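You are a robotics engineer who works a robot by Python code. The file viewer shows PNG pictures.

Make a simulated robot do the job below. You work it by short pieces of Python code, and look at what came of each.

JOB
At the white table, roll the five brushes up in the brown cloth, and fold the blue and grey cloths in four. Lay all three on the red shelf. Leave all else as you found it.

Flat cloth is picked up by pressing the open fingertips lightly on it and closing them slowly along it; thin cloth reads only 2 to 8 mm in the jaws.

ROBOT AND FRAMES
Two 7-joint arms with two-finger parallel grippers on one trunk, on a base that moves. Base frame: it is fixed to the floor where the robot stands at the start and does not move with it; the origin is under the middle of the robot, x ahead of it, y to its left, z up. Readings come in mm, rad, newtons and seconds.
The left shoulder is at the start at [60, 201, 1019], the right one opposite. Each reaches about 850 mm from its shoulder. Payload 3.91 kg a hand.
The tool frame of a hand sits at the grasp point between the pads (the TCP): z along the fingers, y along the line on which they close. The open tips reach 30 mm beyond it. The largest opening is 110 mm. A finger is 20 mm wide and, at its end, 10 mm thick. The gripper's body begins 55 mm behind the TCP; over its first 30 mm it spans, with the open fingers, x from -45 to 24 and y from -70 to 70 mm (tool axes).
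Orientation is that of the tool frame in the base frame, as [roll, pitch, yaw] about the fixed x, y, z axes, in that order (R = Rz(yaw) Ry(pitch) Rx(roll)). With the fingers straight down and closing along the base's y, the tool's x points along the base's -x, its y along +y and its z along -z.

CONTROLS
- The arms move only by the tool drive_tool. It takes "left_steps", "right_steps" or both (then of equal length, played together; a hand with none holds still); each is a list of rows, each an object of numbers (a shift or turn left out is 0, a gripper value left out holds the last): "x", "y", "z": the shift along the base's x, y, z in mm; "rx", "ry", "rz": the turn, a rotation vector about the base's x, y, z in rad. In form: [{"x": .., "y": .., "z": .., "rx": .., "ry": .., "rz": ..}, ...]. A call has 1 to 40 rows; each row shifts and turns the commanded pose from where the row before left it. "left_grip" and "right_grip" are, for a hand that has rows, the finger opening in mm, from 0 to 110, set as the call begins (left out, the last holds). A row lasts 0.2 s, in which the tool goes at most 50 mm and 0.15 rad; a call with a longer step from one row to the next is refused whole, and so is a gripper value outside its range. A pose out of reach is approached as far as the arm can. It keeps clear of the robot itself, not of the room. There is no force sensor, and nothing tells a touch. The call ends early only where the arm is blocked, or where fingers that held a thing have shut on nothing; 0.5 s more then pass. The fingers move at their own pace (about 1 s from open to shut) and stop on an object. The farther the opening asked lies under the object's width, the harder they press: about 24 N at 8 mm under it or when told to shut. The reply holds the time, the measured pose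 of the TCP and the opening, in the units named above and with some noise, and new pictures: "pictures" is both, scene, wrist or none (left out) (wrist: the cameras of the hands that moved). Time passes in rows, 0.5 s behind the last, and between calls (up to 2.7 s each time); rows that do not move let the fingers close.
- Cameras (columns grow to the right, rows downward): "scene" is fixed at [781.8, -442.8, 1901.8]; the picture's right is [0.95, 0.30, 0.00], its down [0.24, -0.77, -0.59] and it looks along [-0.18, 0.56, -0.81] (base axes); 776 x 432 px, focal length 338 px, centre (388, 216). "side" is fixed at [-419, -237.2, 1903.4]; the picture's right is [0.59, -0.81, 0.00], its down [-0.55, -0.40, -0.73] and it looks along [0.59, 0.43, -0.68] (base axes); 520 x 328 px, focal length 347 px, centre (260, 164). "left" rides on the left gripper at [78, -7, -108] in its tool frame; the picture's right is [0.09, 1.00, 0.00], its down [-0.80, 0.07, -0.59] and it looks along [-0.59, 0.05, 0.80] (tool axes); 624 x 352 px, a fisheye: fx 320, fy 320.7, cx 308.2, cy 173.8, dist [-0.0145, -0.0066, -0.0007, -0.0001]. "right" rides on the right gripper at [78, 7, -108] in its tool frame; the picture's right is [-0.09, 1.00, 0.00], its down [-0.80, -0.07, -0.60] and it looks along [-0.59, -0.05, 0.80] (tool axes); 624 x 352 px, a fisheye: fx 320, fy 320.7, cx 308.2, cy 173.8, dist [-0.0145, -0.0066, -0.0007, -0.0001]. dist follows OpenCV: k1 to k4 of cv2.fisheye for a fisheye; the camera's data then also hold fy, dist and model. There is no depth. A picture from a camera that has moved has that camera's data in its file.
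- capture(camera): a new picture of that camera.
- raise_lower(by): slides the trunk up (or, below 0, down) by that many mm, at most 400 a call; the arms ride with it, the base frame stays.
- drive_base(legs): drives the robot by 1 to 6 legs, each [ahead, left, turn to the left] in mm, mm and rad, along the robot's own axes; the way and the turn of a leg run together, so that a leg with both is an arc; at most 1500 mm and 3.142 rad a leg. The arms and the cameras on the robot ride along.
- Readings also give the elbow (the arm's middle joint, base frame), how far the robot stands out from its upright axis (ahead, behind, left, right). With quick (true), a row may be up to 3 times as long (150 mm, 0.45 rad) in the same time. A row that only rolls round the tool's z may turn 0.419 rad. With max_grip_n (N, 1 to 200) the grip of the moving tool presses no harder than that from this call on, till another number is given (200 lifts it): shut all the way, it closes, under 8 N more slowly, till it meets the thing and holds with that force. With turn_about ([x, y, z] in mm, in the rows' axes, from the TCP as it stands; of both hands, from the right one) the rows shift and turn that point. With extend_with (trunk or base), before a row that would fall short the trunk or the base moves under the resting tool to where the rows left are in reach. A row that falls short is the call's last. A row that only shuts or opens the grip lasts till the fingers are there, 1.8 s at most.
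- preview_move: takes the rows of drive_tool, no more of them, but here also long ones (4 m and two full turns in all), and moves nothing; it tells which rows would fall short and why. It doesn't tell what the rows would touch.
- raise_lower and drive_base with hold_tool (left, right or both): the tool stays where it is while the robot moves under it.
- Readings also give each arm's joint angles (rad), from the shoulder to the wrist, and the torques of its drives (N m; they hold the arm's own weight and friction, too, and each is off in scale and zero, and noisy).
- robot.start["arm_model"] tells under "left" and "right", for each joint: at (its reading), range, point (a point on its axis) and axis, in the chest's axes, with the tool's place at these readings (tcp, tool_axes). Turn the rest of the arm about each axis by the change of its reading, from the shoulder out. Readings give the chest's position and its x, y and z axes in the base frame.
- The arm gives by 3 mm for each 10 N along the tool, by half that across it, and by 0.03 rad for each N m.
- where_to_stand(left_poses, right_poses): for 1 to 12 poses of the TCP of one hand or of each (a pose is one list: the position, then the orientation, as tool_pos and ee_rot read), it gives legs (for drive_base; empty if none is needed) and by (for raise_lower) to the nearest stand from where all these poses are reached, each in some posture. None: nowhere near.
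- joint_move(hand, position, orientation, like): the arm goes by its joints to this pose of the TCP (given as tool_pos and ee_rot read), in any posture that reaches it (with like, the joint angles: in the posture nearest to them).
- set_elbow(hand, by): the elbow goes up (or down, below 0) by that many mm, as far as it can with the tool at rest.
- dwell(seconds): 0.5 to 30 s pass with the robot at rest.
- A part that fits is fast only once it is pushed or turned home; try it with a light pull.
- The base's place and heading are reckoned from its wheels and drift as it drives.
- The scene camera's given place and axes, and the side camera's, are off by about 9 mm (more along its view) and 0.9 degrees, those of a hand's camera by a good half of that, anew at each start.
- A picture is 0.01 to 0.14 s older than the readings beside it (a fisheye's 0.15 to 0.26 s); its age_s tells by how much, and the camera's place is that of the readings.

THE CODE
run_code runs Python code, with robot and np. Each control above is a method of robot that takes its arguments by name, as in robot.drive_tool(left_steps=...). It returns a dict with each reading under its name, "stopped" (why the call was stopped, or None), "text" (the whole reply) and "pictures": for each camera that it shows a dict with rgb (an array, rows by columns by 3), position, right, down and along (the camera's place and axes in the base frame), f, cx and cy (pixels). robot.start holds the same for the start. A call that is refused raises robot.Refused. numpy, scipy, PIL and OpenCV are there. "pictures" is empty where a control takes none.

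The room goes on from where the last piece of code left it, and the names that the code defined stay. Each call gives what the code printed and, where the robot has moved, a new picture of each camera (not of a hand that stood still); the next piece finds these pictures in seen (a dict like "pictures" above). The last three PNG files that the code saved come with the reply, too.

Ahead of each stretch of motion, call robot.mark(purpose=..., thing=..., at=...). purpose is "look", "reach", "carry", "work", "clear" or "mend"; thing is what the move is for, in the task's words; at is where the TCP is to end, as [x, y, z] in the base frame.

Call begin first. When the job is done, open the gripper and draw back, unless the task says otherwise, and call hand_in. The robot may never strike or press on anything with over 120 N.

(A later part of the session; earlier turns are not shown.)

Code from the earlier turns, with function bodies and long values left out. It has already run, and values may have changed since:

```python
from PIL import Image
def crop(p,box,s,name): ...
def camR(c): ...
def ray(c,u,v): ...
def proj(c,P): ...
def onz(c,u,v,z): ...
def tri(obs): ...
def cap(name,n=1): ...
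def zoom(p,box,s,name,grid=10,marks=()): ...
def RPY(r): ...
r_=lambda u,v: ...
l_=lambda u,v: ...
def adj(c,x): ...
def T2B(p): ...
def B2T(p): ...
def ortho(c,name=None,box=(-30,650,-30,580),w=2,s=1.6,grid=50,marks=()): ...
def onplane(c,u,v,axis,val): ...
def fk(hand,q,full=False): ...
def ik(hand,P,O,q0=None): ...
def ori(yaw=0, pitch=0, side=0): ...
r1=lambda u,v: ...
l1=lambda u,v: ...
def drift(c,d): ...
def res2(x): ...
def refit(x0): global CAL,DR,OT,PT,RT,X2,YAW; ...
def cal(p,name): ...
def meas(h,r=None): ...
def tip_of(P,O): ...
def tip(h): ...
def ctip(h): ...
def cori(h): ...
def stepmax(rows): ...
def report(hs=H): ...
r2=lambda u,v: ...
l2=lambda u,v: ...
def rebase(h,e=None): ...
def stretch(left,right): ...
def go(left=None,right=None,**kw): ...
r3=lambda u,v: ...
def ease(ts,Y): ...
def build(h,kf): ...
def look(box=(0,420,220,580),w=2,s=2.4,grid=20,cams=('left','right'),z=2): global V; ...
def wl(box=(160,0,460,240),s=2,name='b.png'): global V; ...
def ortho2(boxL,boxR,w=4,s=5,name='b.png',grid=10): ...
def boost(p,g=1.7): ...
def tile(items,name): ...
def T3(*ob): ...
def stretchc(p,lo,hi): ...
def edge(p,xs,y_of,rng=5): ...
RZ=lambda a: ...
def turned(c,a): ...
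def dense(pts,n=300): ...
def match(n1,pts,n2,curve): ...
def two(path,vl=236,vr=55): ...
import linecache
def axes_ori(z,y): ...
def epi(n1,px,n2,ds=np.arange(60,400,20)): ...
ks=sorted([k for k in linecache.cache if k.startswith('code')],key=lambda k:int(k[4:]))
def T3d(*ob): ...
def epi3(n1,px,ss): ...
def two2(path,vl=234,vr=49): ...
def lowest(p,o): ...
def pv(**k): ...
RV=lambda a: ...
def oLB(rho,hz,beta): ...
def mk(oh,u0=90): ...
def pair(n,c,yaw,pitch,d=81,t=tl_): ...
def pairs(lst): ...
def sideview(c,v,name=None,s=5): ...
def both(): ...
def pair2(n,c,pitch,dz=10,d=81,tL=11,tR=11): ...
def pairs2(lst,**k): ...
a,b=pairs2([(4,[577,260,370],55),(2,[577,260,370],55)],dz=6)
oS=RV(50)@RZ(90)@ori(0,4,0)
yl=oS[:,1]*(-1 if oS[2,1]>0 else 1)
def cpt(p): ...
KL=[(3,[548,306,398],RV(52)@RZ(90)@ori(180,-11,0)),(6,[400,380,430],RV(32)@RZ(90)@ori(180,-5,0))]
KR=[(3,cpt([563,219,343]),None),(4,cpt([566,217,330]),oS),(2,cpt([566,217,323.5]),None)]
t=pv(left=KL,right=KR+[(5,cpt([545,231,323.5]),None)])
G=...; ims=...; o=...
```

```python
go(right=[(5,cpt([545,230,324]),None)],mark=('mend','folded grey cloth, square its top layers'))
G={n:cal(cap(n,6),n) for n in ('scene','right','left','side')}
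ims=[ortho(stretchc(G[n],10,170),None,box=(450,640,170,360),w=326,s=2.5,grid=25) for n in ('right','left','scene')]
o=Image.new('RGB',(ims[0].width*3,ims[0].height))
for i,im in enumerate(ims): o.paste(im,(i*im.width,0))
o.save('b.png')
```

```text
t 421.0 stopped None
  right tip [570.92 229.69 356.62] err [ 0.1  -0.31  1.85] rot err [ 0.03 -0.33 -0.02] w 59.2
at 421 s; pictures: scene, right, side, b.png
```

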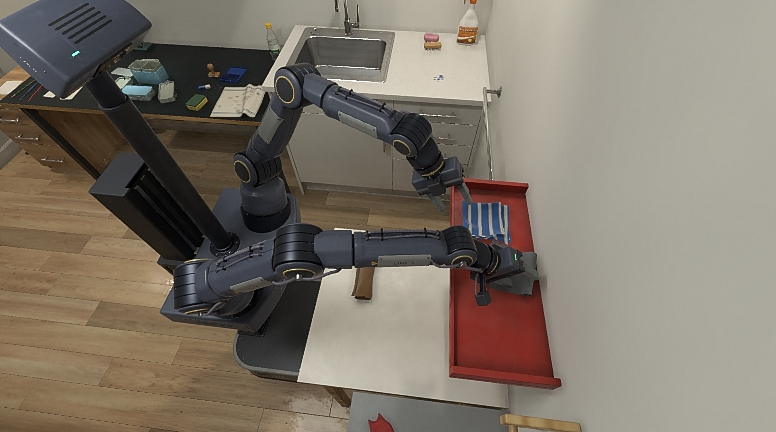

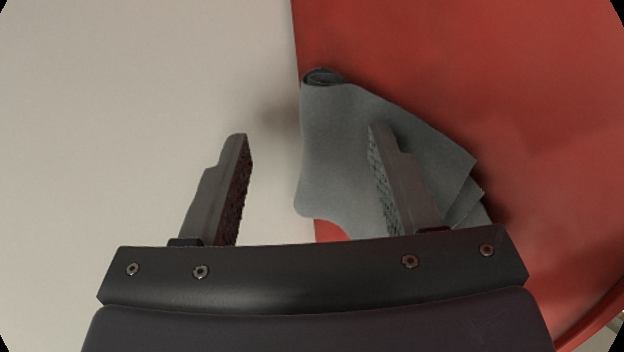

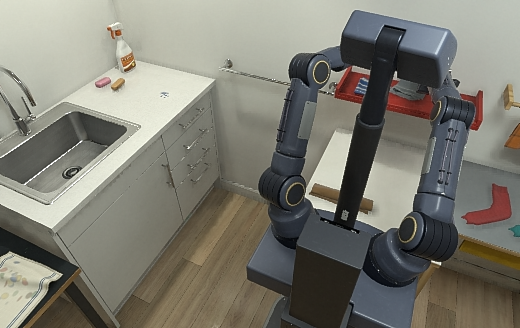

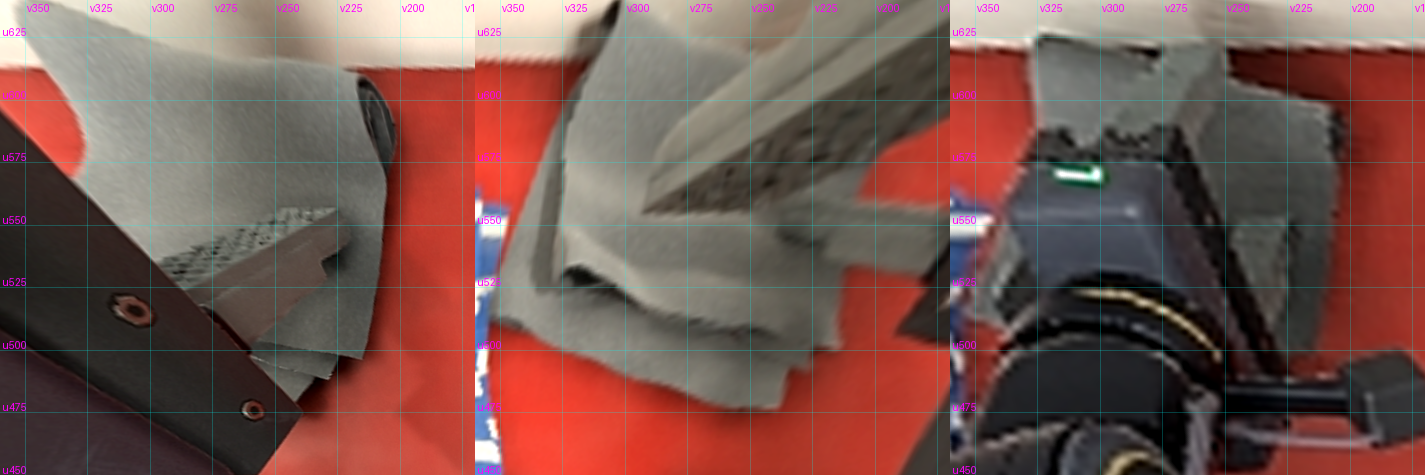

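```python
go(right=[(5,cpt([563,215,324]),None),(2,cpt([561,213,336]),None)],mark=('mend','folded grey cloth, slide it back square'))
G={n:cal(cap(n,8),n) for n in ('scene','right','left','side')}
ims=[ortho(stretchc(G[n],10,170),None,box=(450,640,170,360),w=324,s=3.6,grid=25) for n in ('right','left')]
o=Image.new('RGB',(ims[0].width*2,ims[0].height))
for i,im in enumerate(ims): o.paste(im,(i*im.width,0))
o.save('b.png')
zoom(stretchc(G['right'],10,130),(280,60,530,240),5,'a.png',20)
```

```text
t 422.8 stopped None
  right tip [586.61 213.04 366.05] err [-0.15 -0.   -0.65] rot err [ 0.13 -0.15 -0.01] w 59.7
at 423 s; pictures: scene, right, side, b.png, a.png
```

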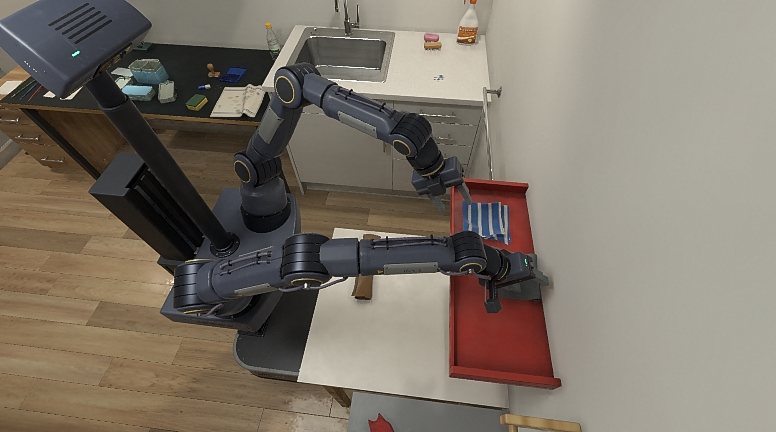

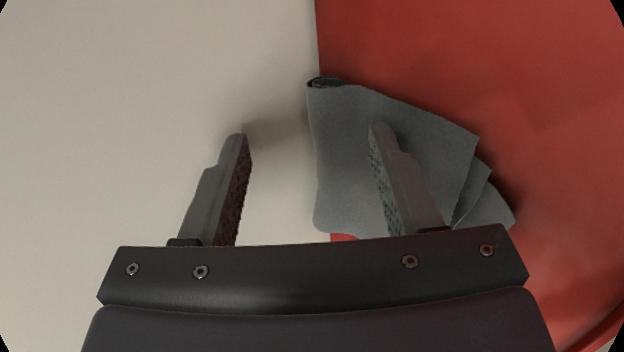

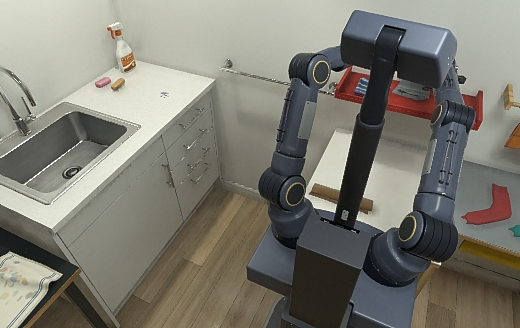

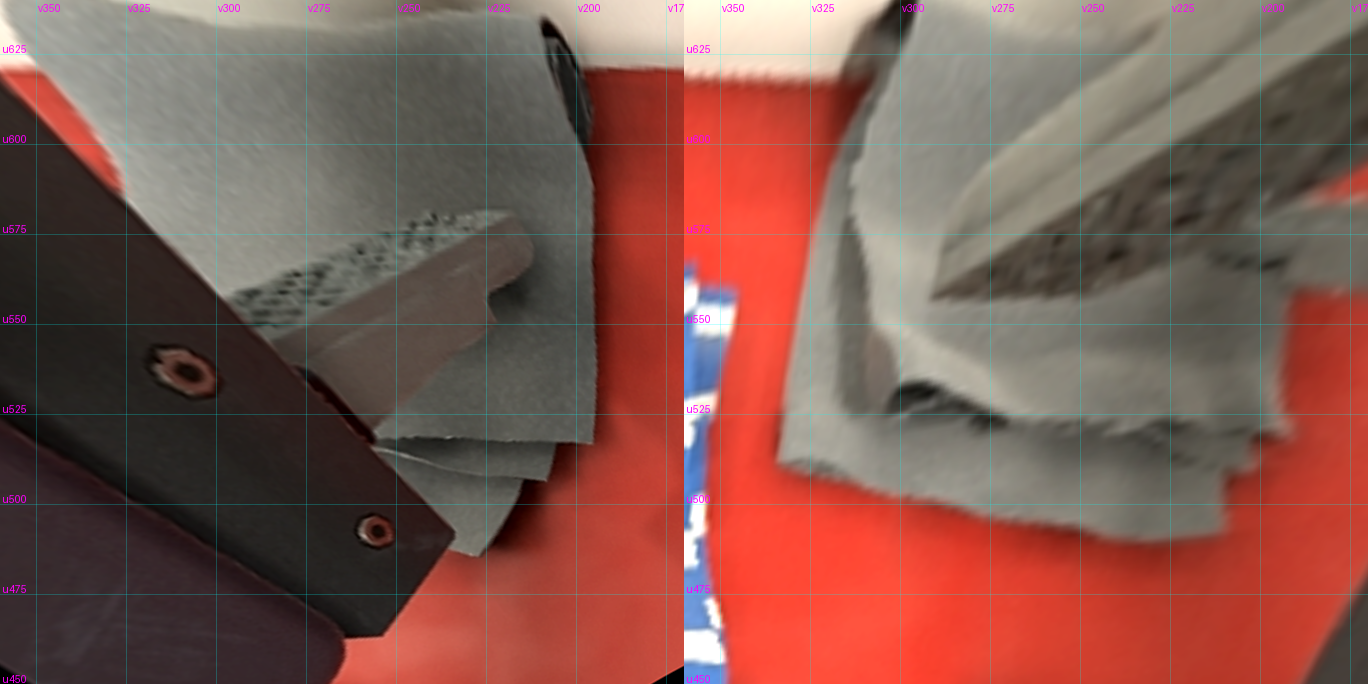

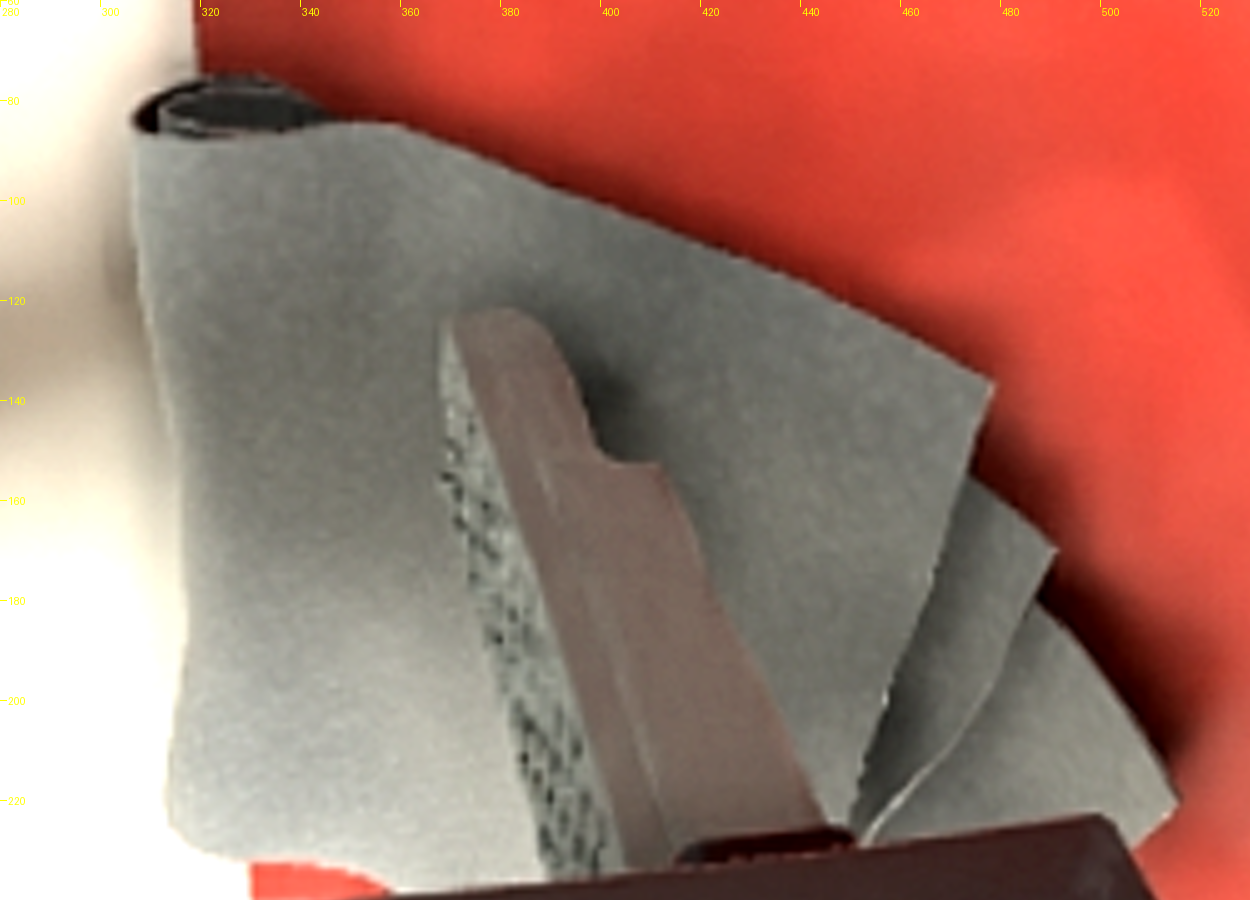

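```python
oS=RV(50)@RZ(90)@ori(0,14,0)
KR=[(3,cpt([531,207,338]),oS),(2,cpt([529,207.5,323.4]),None)]
KR2=[(3,cpt([517,215,323.4]),None),(3,cpt([507,224,323.6]),None)]
t=pv(right=KR+KR2); print(t,lowest(cpt([507,224,323.4]),oS))
if 'every row' in t:
    go(right=KR,mark=('mend','folded grey cloth, square its top layers'))
    c1=cal(cap('right',6),'right')
    go(right=KR2,mark=('mend','folded grey cloth, square its top layers'))
    G={n:cal(cap(n,8),n) for n in ('scene','right','left','side')}
    ims=[ortho(stretchc(c,10,170),None,box=(450,640,170,360),w=324,s=2.5,grid=25) for c in (c1,G['right'],G['left'])]
    o=Image.new('RGB',(ims[0].width*3,ims[0].height))
    for i,im in enumerate(ims): o.paste(im,(i*im.width,0))
    o.save('b.png')
```

```text
every row is in reach [429. 180. 350.]
t 424.1 stopped None
  right tip [554.17 207.29 356.41] err [-0.62 -0.24  2.27] rot err [ 0.09 -0.22  0.01] w 58.9
t 425.8 stopped None
  right tip [533.31 223.34 356.41] err [ 0.52 -0.66  2.07] rot err [-0.02 -0.24  0.01] w 59.1
at 426 s; pictures: scene, right, side, b.png
```

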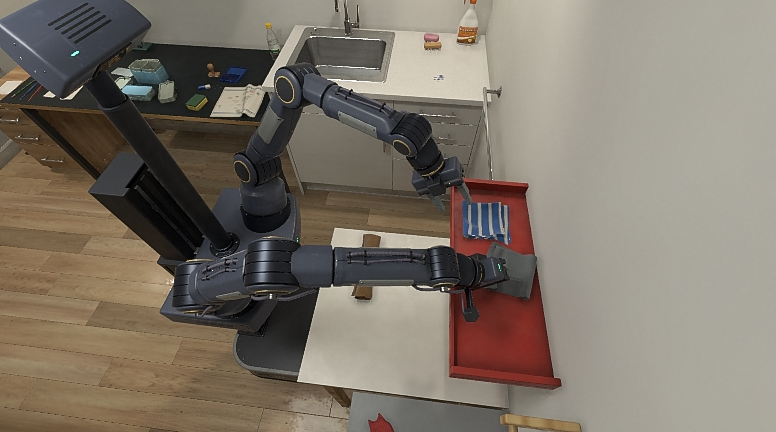

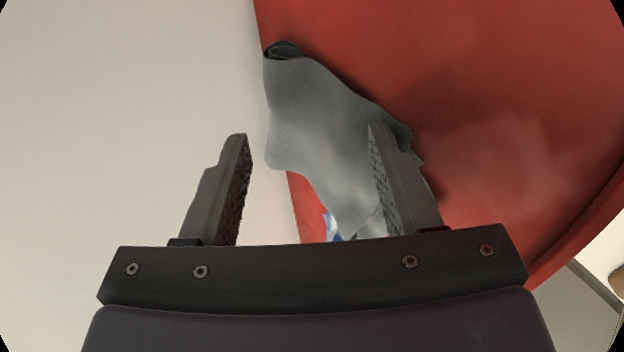

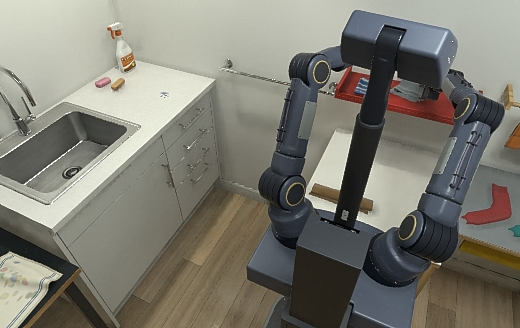

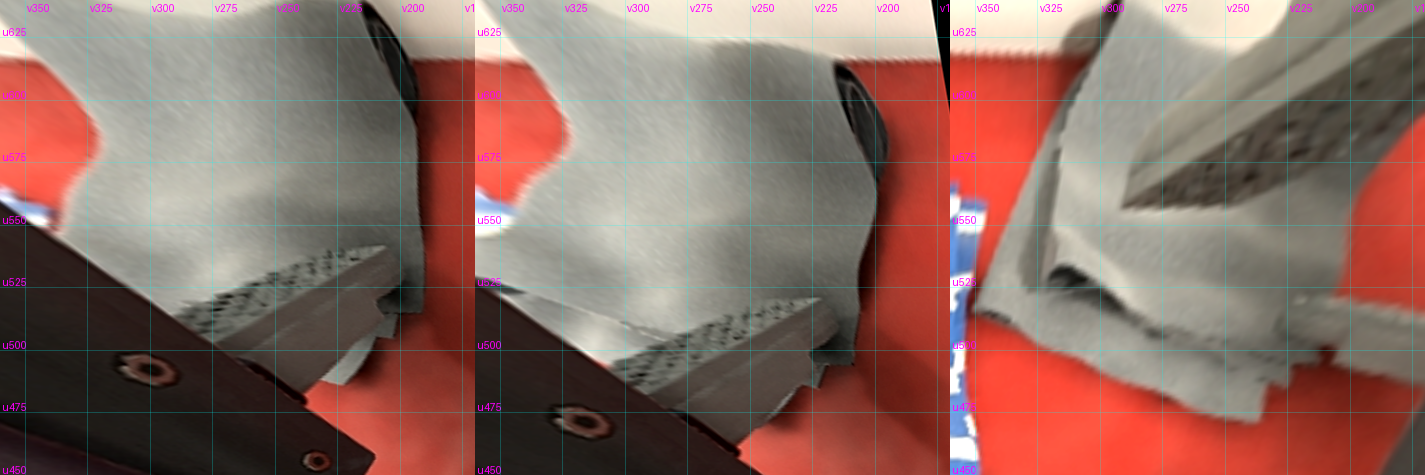

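```python
oP=RV(47)@RZ(90)@ori(180,-24,0); ylL=oP[:,1]*(-1 if oP[2,1]>0 else 1)
def cptL(p): return np.array(p,float)-40*ylL
oS2=RV(50)@RZ(90)@ori(0,21,0)
KL=[(4,cptL([478,300,365]),oP),(3,cptL([491,282,335]),None),(2,cptL([492,281,323.8]),None)]
KR2=[(5,cpt([490,240,324.2]),oS2)]
t=pv(left=KL+[(5,None,None)],right=[(9,None,None)]+KR2); print(t,lowest(KL[-1][1],oP),lowest(KR2[0][1],oS2))
if 'every row' in t:
    go(left=KL,mark=('mend','folded grey cloth, pin its bottom layers','left'))
    G={n:cal(cap(n,8),n) for n in ('scene','right','left','side')}
    ims=[ortho(stretchc(c,10,170),None,box=(450,640,170,370),w=324,s=3.4,grid=25) for c in (G['right'],G['left'])]
    o=Image.new('RGB',(ims[0].width*2,ims[0].height))
    for i,im in enumerate(ims): o.paste(im,(i*im.width,0))
    o.save('b.png')
```

```text
every row is in reach [422. 337. 348.] [417. 187. 347.]
t 428.0 stopped None
  left tip [520.31 279.94 355.74] err [ 0.93 -1.06  2.58] rot err [-0.18 -0.2   0.17] w 59.7
at 428 s; pictures: scene, left, side, b.png
```

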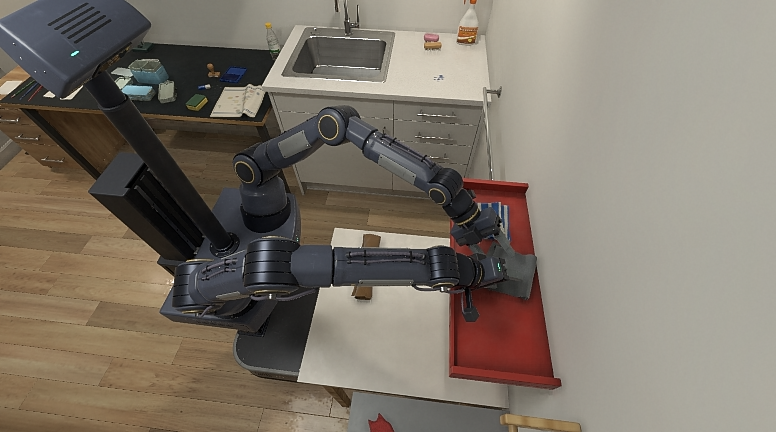

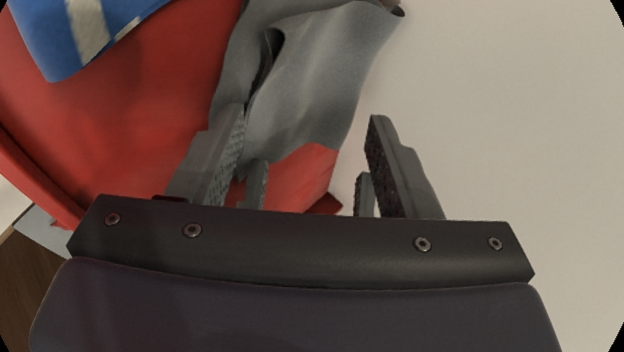

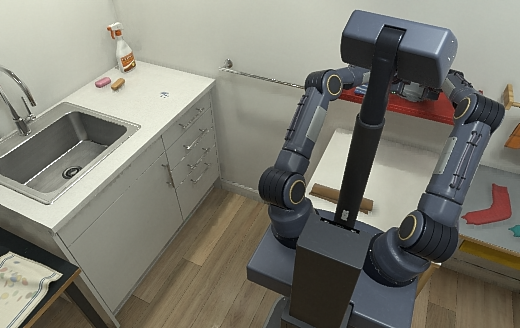

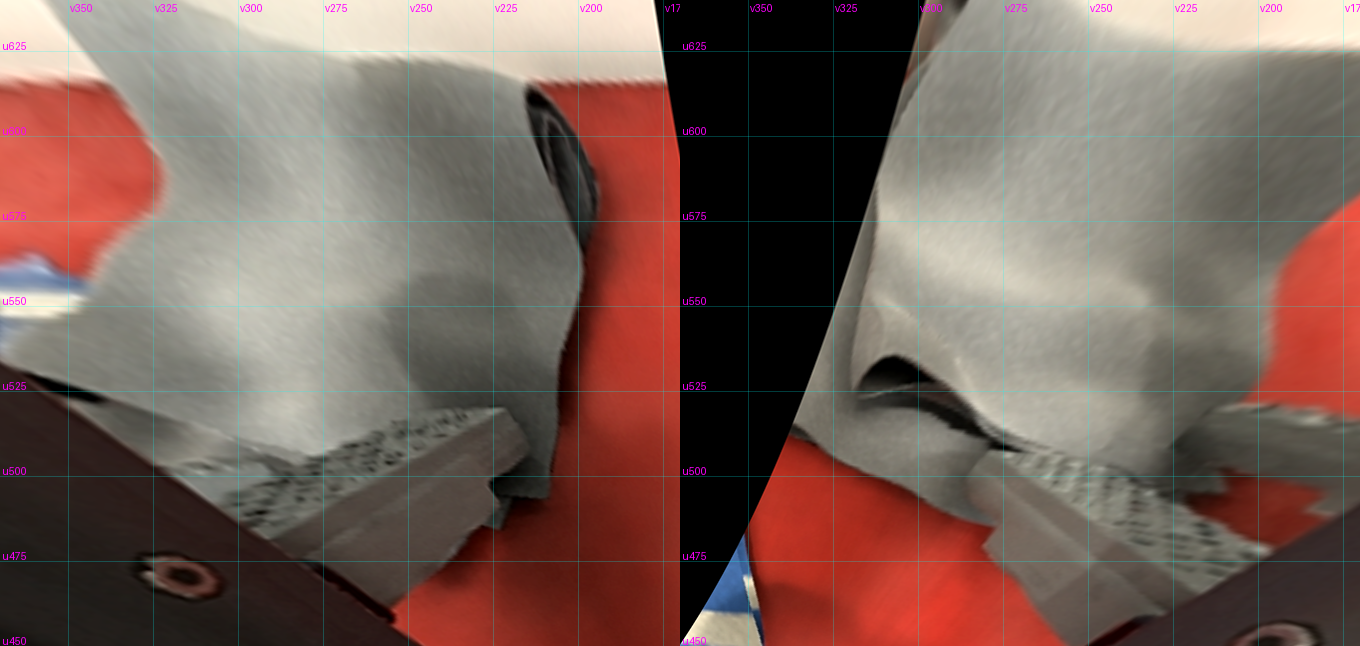

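```python
go(right=KR2,mark=('mend','folded grey cloth, square its top layers'))
G={n:cal(cap(n,8),n) for n in ('scene','right','left','side')}
ims=[ortho(stretchc(c,10,170),None,box=(450,640,170,370),w=324,s=2.4,grid=25) for c in (G['right'],G['left'],G['scene'])]
o=Image.new('RGB',(ims[0].width*3,ims[0].height))
for i,im in enumerate(ims): o.paste(im,(i*im.width,0))
o.save('b.png')
zoom(stretchc(G['left'],10,170),(180,0,420,220),4,'a.png',20)
```

```text
t 429.3 stopped None
  right tip [515.55 239.06 357.04] err [-0.26 -0.93  2.08] rot err [-0.05 -0.32  0.01] w 59.1
at 429 s; pictures: scene, right, side, b.png, a.png
```

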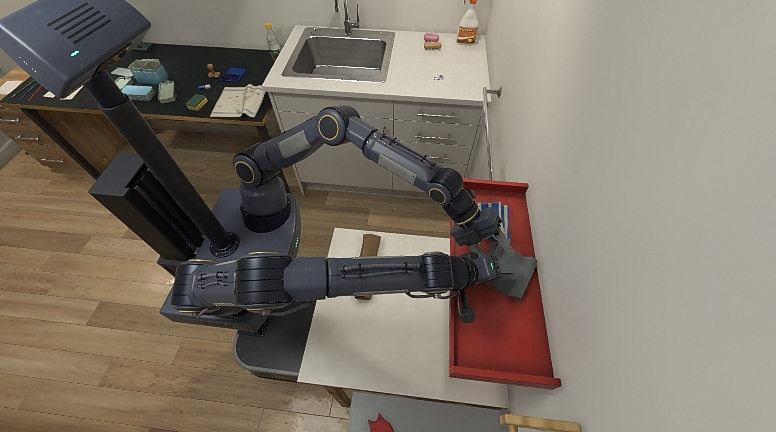

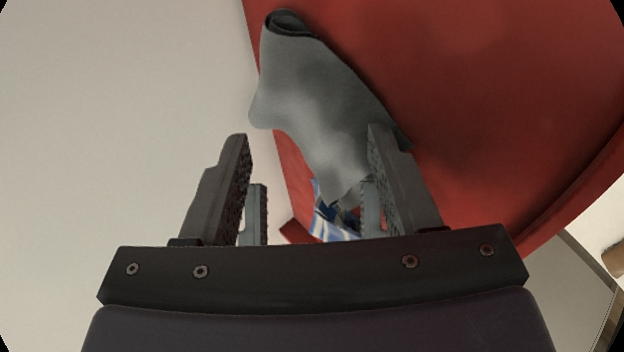

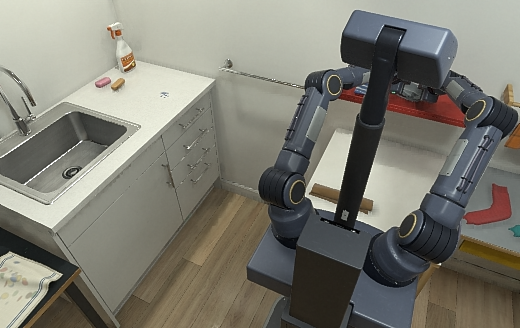

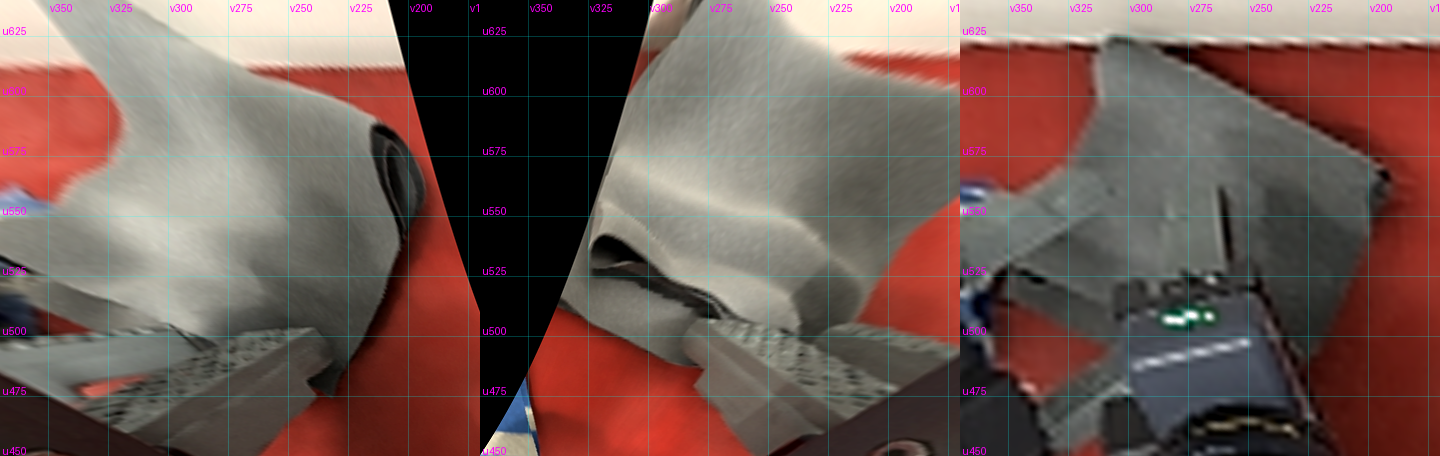

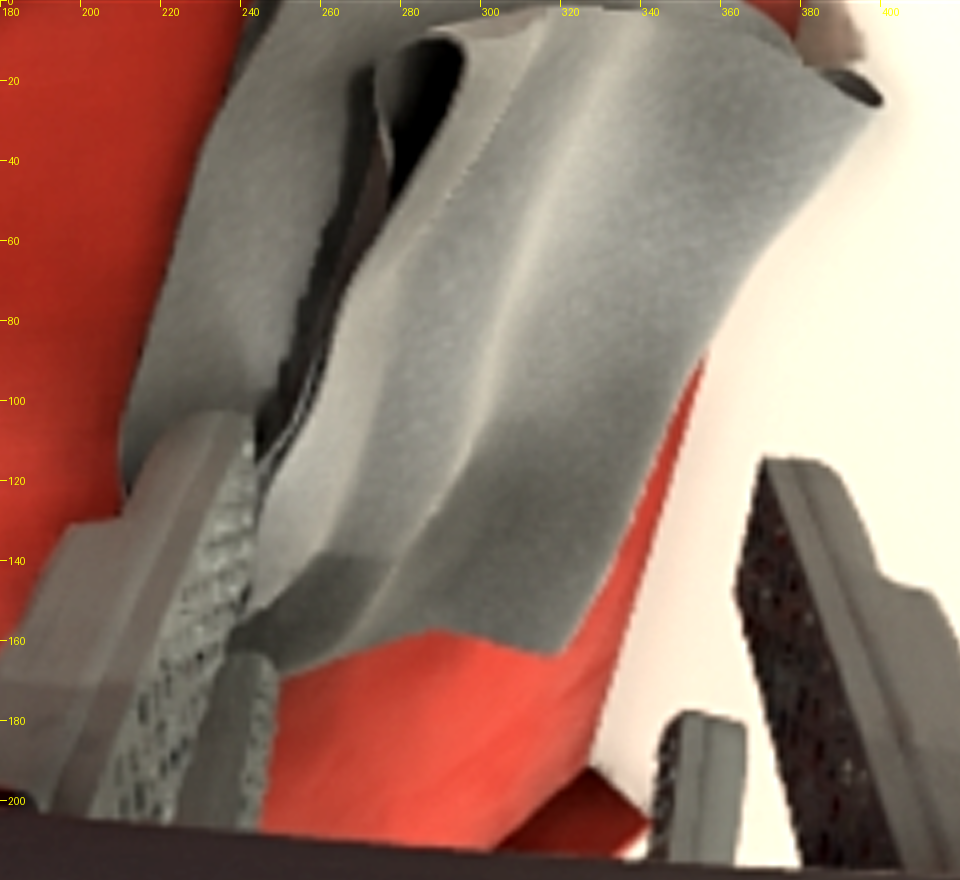

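```python
KL=[(2,cptL([486,283,340]),None),(5,[425,370,415],RV(34)@RZ(90)@ori(180,-8,0))]
KR=[(2,cpt([489,236,340]),None),(5,cpt([505,215,362]),RV(50)@RZ(90)@ori(0,6,0))]
go(left=KL,right=KR,mark=('mend','folded grey cloth, lift off','right'))
G={n:cal(cap(n,8),n) for n in ('scene','right','left','side')}
ims=[ortho(stretchc(c,10,170),None,box=(440,640,170,370),w=325,s=2.4,grid=25) for c in (G['right'],G['left'],G['scene'])]
o=Image.new('RGB',(ims[0].width*3,ims[0].height))
for i,im in enumerate(ims): o.paste(im,(i*im.width,0))
o.save('b.png')
tile([(stretchc(G['right'],10,160),(250,20,480,220),3.2),(stretchc(G['left'],10,190),(260,40,440,220),3.6)],'a.png')
```

```text
t 431.3 stopped None
  left tip [426.11 369.71 414.19] err [ 0.97 -0.35 -0.9 ] rot err [ 0.13 -0.33 -0.  ] w 60.3
  right tip [530.49 214.96 392.98] err [-0.23 -0.12  0.31] rot err [ 0.16 -0.06  0.06] w 59.7
at 431 s; pictures: scene, right, left, side, b.png, a.png
```

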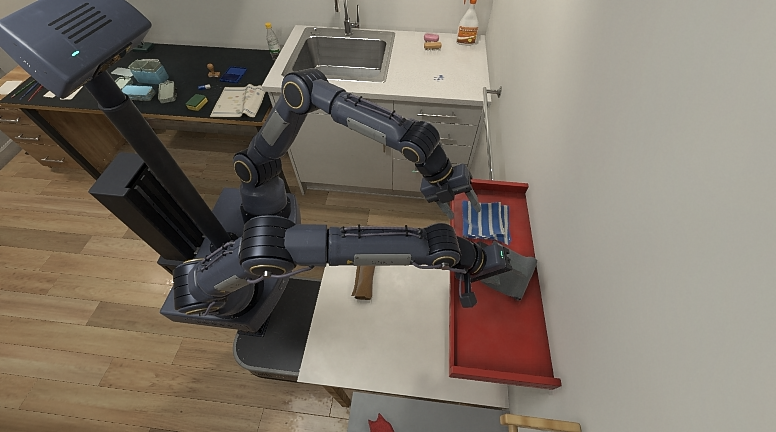

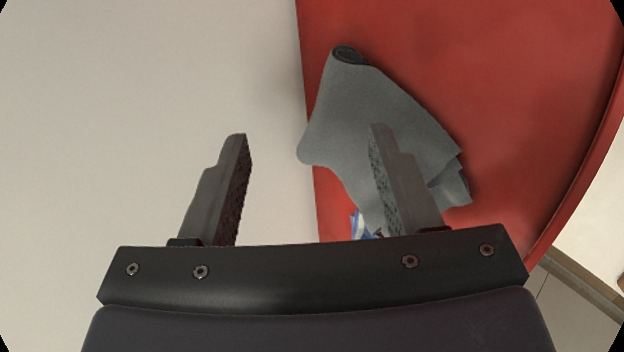

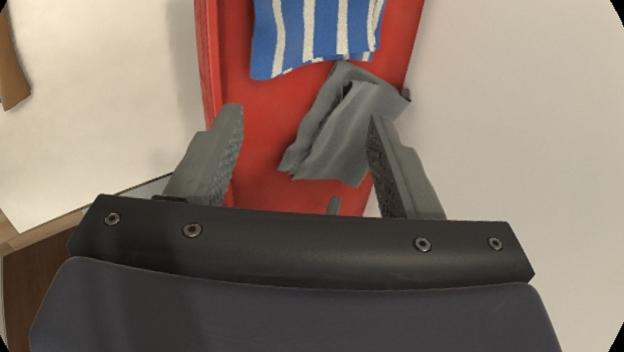

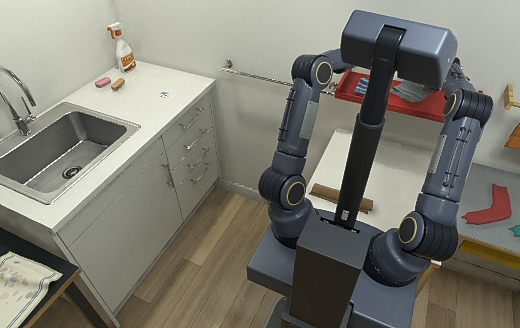

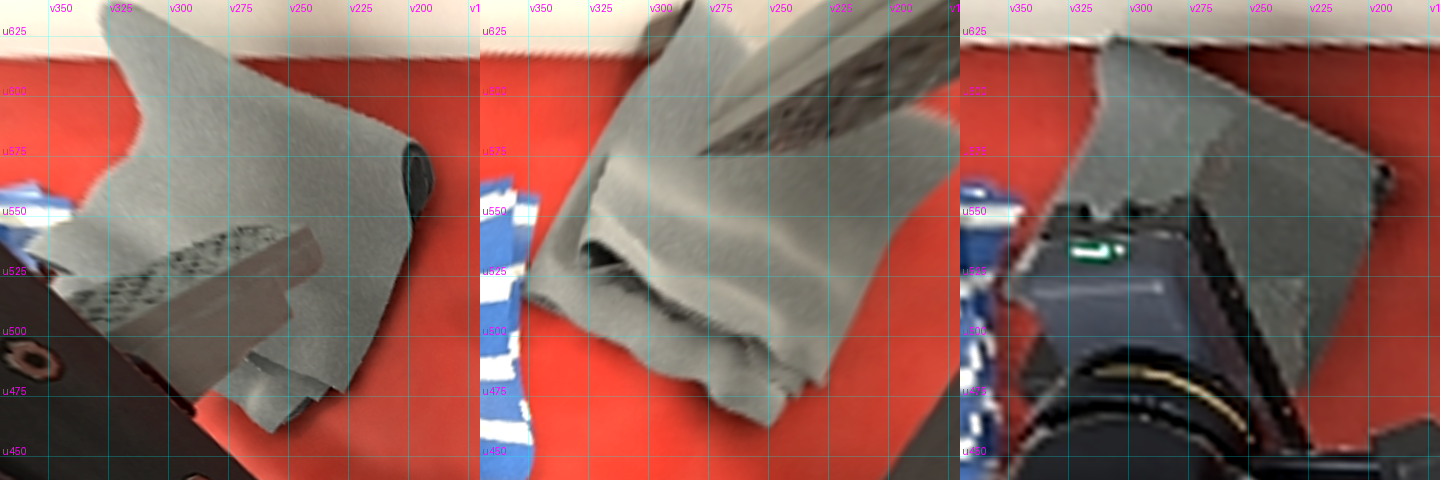

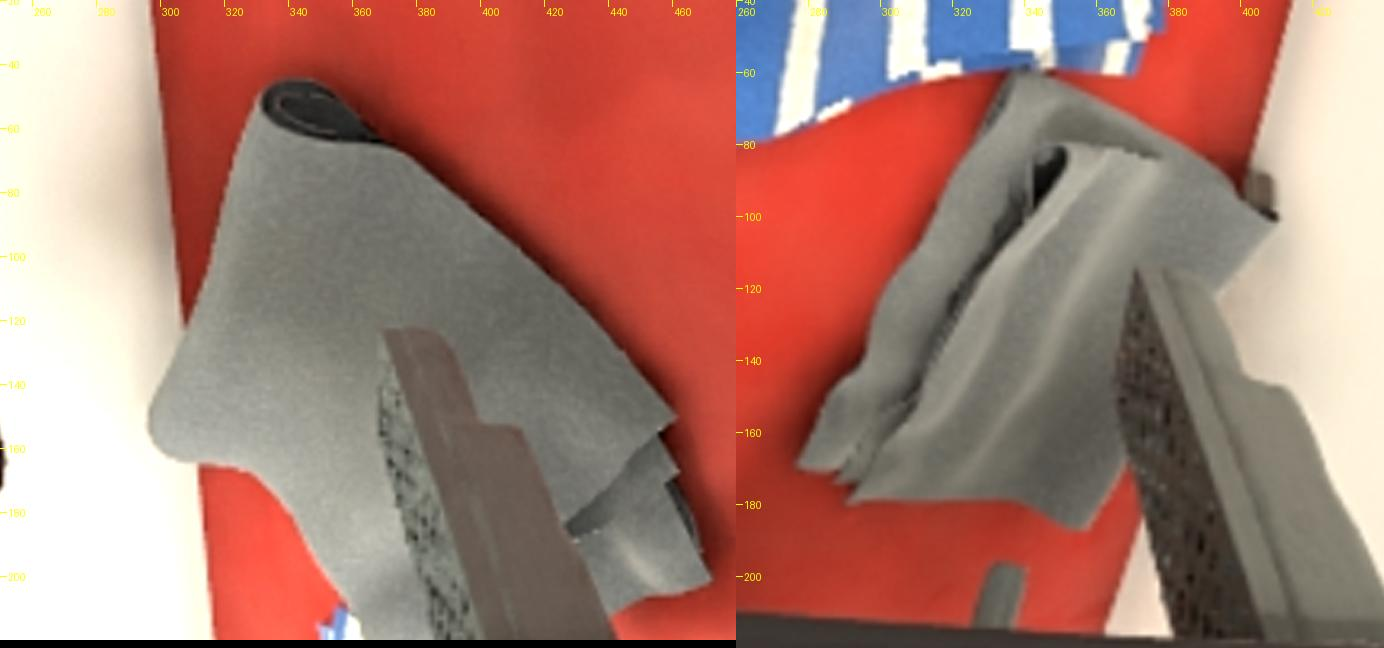

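```python
def oF(hz): return RZ(hz)@RV(50)@RZ(90)@ori(0,0,0)
def cF(p,hz): return np.array(p,float)-40*(RZ(hz)@yl)
KR=[(4,cF([534,249,342],-10),oF(-10)),(2,cF([535,250,323.6],-10),None)]
KR2=[(3,cF([543,237,323.8],0),oF(0)),(3,cF([553,224,323.8],11),oF(11))]
t=pv(right=KR+KR2); print(t)
if 'every row' in t:
    go(right=KR,mark=('mend','folded grey cloth, turn it square'))
    go(right=KR2,mark=('mend','folded grey cloth, turn it square'))
    G={n:cal(cap(n,8),n) for n in ('scene','right','left','side')}
    ims=[ortho(stretchc(c,10,170),None,box=(440,640,170,370),w=325,s=2.4,grid=25) for c in (G['right'],G['left'],G['scene'])]
    o=Image.new('RGB',(ims[0].width*3,ims[0].height))
    for i,im in enumerate(ims): o.paste(im,(i*im.width,0))
    o.save('b.png')
    tile([(stretchc(G['right'],10,160),(270,40,540,240),2.9),(stretchc(G['left'],10,190),(260,40,440,220),3.6)],'a.png')
```

```text
every row is in reach
t 432.8 stopped None
  right tip [560.16 246.39 355.54] err [-0.2   0.63  1.3 ] rot err [ 0.11 -0.02  0.46] w 59.2
t 434.4 stopped None
  right tip [577.79 229.24 355.54] err [-0.41  0.18  1.1 ] rot err [0.28 0.06 0.14] w 59.2
at 434 s; pictures: scene, right, side, b.png, a.png
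```

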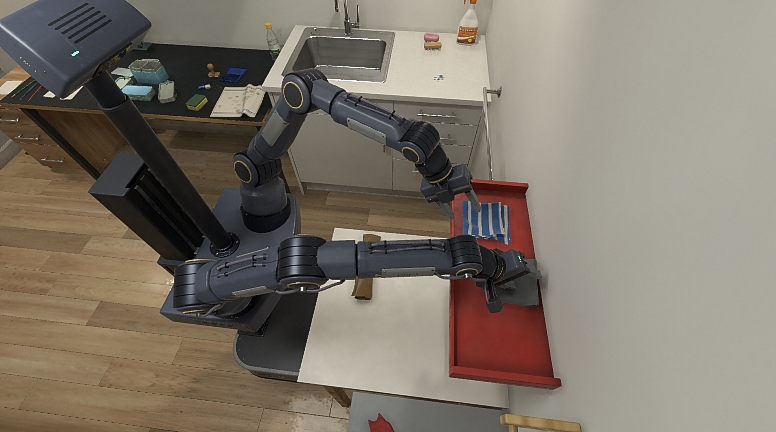

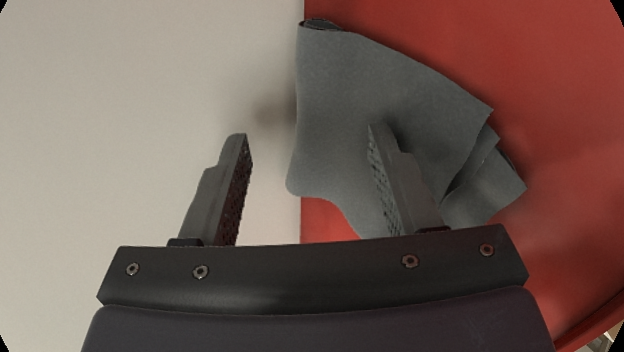

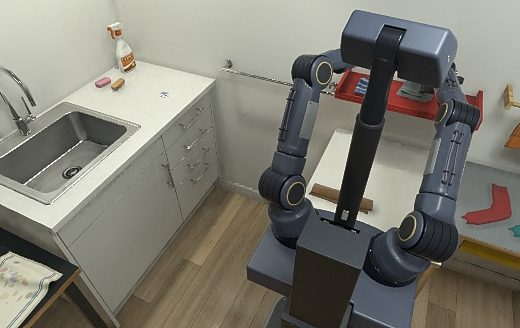

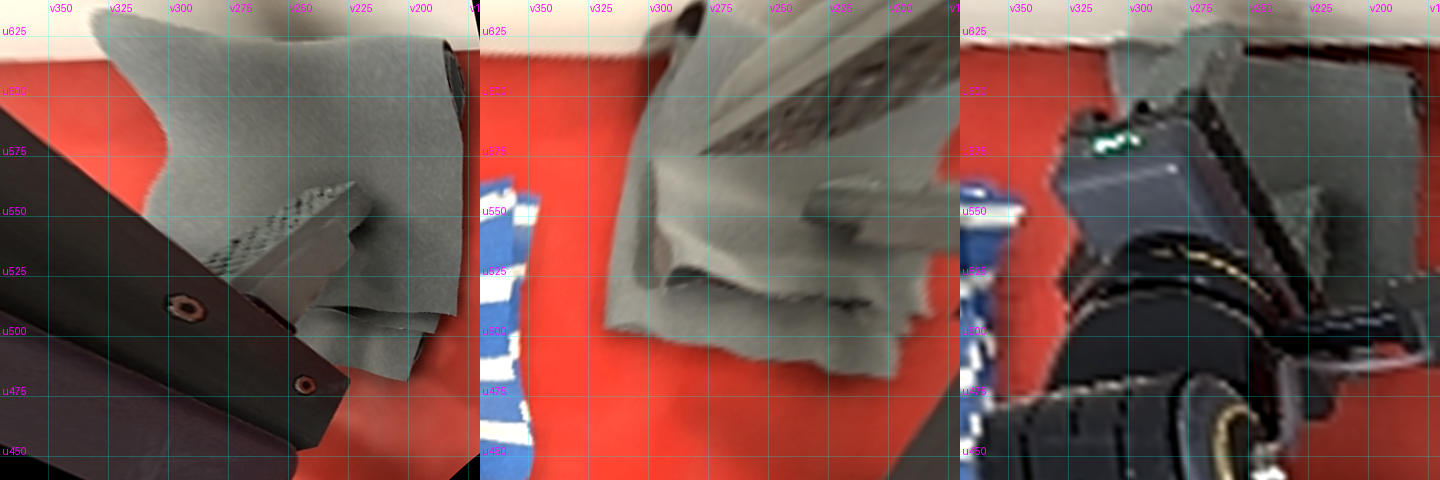

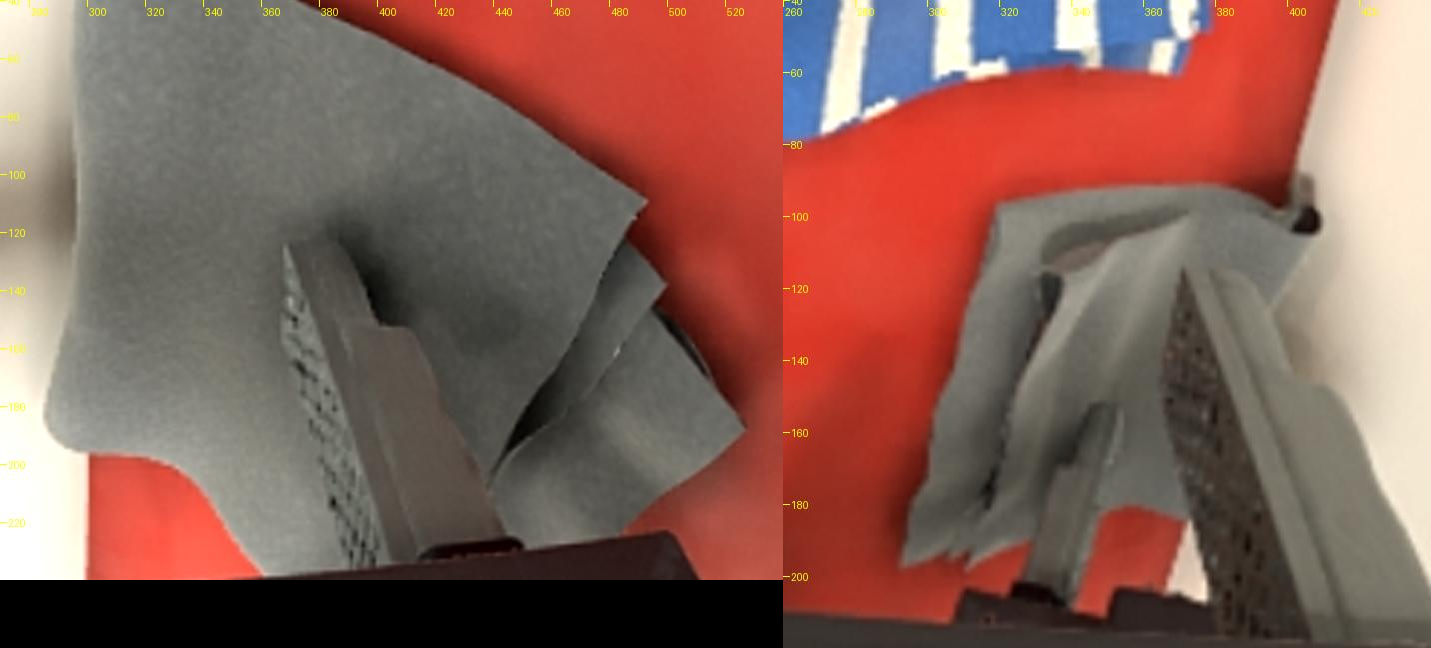

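```python
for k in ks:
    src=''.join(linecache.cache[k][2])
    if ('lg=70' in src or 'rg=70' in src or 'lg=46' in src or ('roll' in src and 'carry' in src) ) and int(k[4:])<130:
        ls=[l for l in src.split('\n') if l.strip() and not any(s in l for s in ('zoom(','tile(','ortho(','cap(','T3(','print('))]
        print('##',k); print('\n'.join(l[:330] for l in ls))
ims=[ortho(G[n],None,box=(90,220,240,560),w=w,s=4,grid=25) for n,w in (('scene',14),('side',14))]
o=Image.new('RGB',(ims[0].width,ims[0].height*2))
for i,im in enumerate(ims): o.paste(im,(0,i*im.height))
o.save('b.png')
```

```text
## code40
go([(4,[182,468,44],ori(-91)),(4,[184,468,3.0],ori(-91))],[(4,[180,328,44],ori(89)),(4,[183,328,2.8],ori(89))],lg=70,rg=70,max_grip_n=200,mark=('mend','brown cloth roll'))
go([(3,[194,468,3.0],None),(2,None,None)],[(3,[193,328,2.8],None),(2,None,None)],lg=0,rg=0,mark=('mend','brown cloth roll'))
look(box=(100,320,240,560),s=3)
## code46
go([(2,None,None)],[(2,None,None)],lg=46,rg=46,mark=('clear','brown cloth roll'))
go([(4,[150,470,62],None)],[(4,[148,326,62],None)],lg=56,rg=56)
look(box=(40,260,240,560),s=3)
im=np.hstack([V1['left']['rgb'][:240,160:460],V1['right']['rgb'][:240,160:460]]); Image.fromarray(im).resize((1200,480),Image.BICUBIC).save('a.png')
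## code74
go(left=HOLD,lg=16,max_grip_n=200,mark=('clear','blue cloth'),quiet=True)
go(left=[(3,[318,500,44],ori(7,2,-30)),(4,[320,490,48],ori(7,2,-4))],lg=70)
at 434 s; pictures: b.png
```

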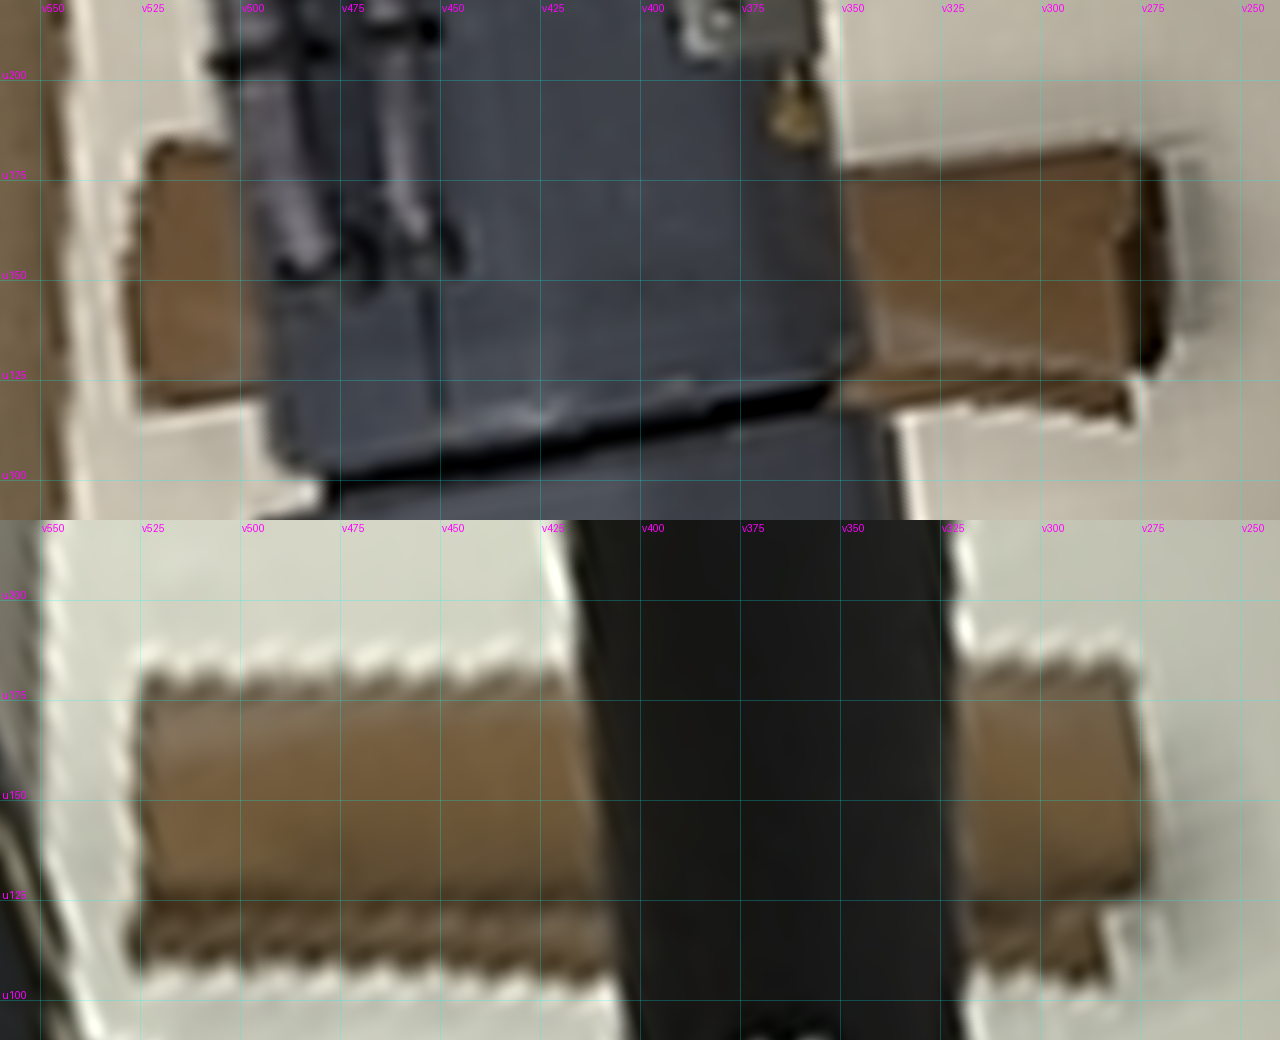

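```python
oLr=ori(-90,0,-7); oRr=ori(90,0,0)
KL=[(3,[395,385,415],RV(32)@ori(-90,0,-8)),(4,[300,425,365],RV(24)@oLr),(5,[205,458,185],RV(10)@oLr),(5,[149,468,48],oLr)]
KR=[(3,[545,232,400],oF(6)),(4,[340,268,395],RV(32)@oRr),(5,[215,312,195],RV(12)@oRr),(5,[149,328,48],oRr)]
t=pv(left=KL,right=KR); print(t)
def rollp(lst):
    return [(n,[u,v+70,w],RV(p)@oLr) for n,u,v,w,p in lst],[(n,[u,v-70,w],RV(p)@oRr) for n,u,v,w,p in lst]
for p in (18,22):
    a,b=rollp([(8,230,300,300,10),(5,330,230,410,p),(4,425,211,395,p),(4,451,211,340,p)])
    print(p,pv(left=KL+a,right=KR+b))
```

```text
every row is in reach
Traceback (most recent call last):
  File "code244", line 9, in <module>
    print(p,pv(left=KL+a,right=KR+b))
            ~~^^^^^^^^^^^^^^^^^^^^^^
  File "code191", line 7, in pv
    r=go(preview=True,**k)
  File "code18", line 15, in go
    l,r=stretch(left,right); return _go(l,r,**kw)
                                    ~~~^^^^^^^^^^
  File "code13", line 41, in go
    print({h:stepmax(args[h+'_steps']) for h in ends},n); r=robot.preview_move(**args); print(r['text']); return r
                                                            ~~~~~~~~~~~~~~~~~~^^^^^^^^
Refused: the rows must be a list of 1 to 40 entries
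at 434 s; pictures: scene, side
```

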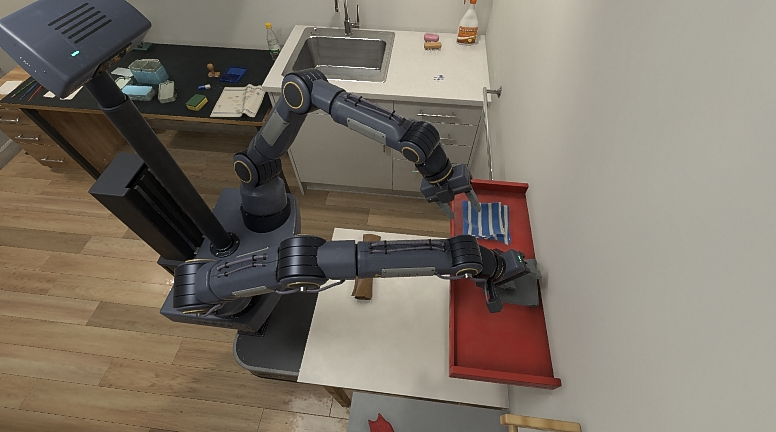

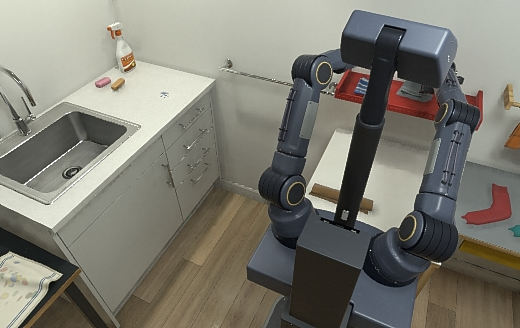

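```python
for p in (18,22):
    a,b=rollp([(8,380,215,420,p),(4,425,211,395,p),(4,451,211,340,p)])
    print(p,pv(left=a,right=b))
KL=[(2,[420,372,415],None),(3,[385,388,412],RV(32)@ori(-90,0,-8)),(5,[295,425,360],RV(24)@oLr),(5,[205,458,185],RV(10)@oLr),(5,[149,468,48],oLr)]
KR=[(2,[576,229,372],None),(3,[520,235,408],oF(5)),(5,[335,268,392],RV(32)@oRr),(5,[215,312,195],RV(12)@oRr),(5,[149,328,48],oRr)]
t=pv(left=KL,right=KR); print(t)
if 'every row' in t:
    go(left=KL,right=KR,mark=('reach','brown cloth roll','right'))
    G={n:cal(cap(n,6),n) for n in ('scene','right','left','side')}
    ims=[ortho(G[n],None,box=(90,215,240,560),w=12,s=4,grid=25) for n in ('left','right')]
    o=Image.new('RGB',(ims[0].width,ims[0].height*2))
    for i,im in enumerate(ims): o.paste(im,(0,i*im.height))
    o.save('b.png')
    ortho(stretchc(G['scene'],10,190),'a.png',box=(390,640,20,540),w=326,s=2.6,grid=50)
```

```text
18 every row is in reach
22 every row is in reach
every row is in reach
t 439.8 stopped None
  left tip [149.91 466.74  47.75] err [ 0.91 -1.26 -0.25] rot err [ 0.01 -0.02 -0.12] w 60.3
  right tip [149.64 327.8   47.23] err [ 0.47 -0.26 -0.77] rot err [ 0.11 -0.32 -0.15] w 59.7
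at 440 s; pictures: scene, right, left, side, b.png, a.png
```

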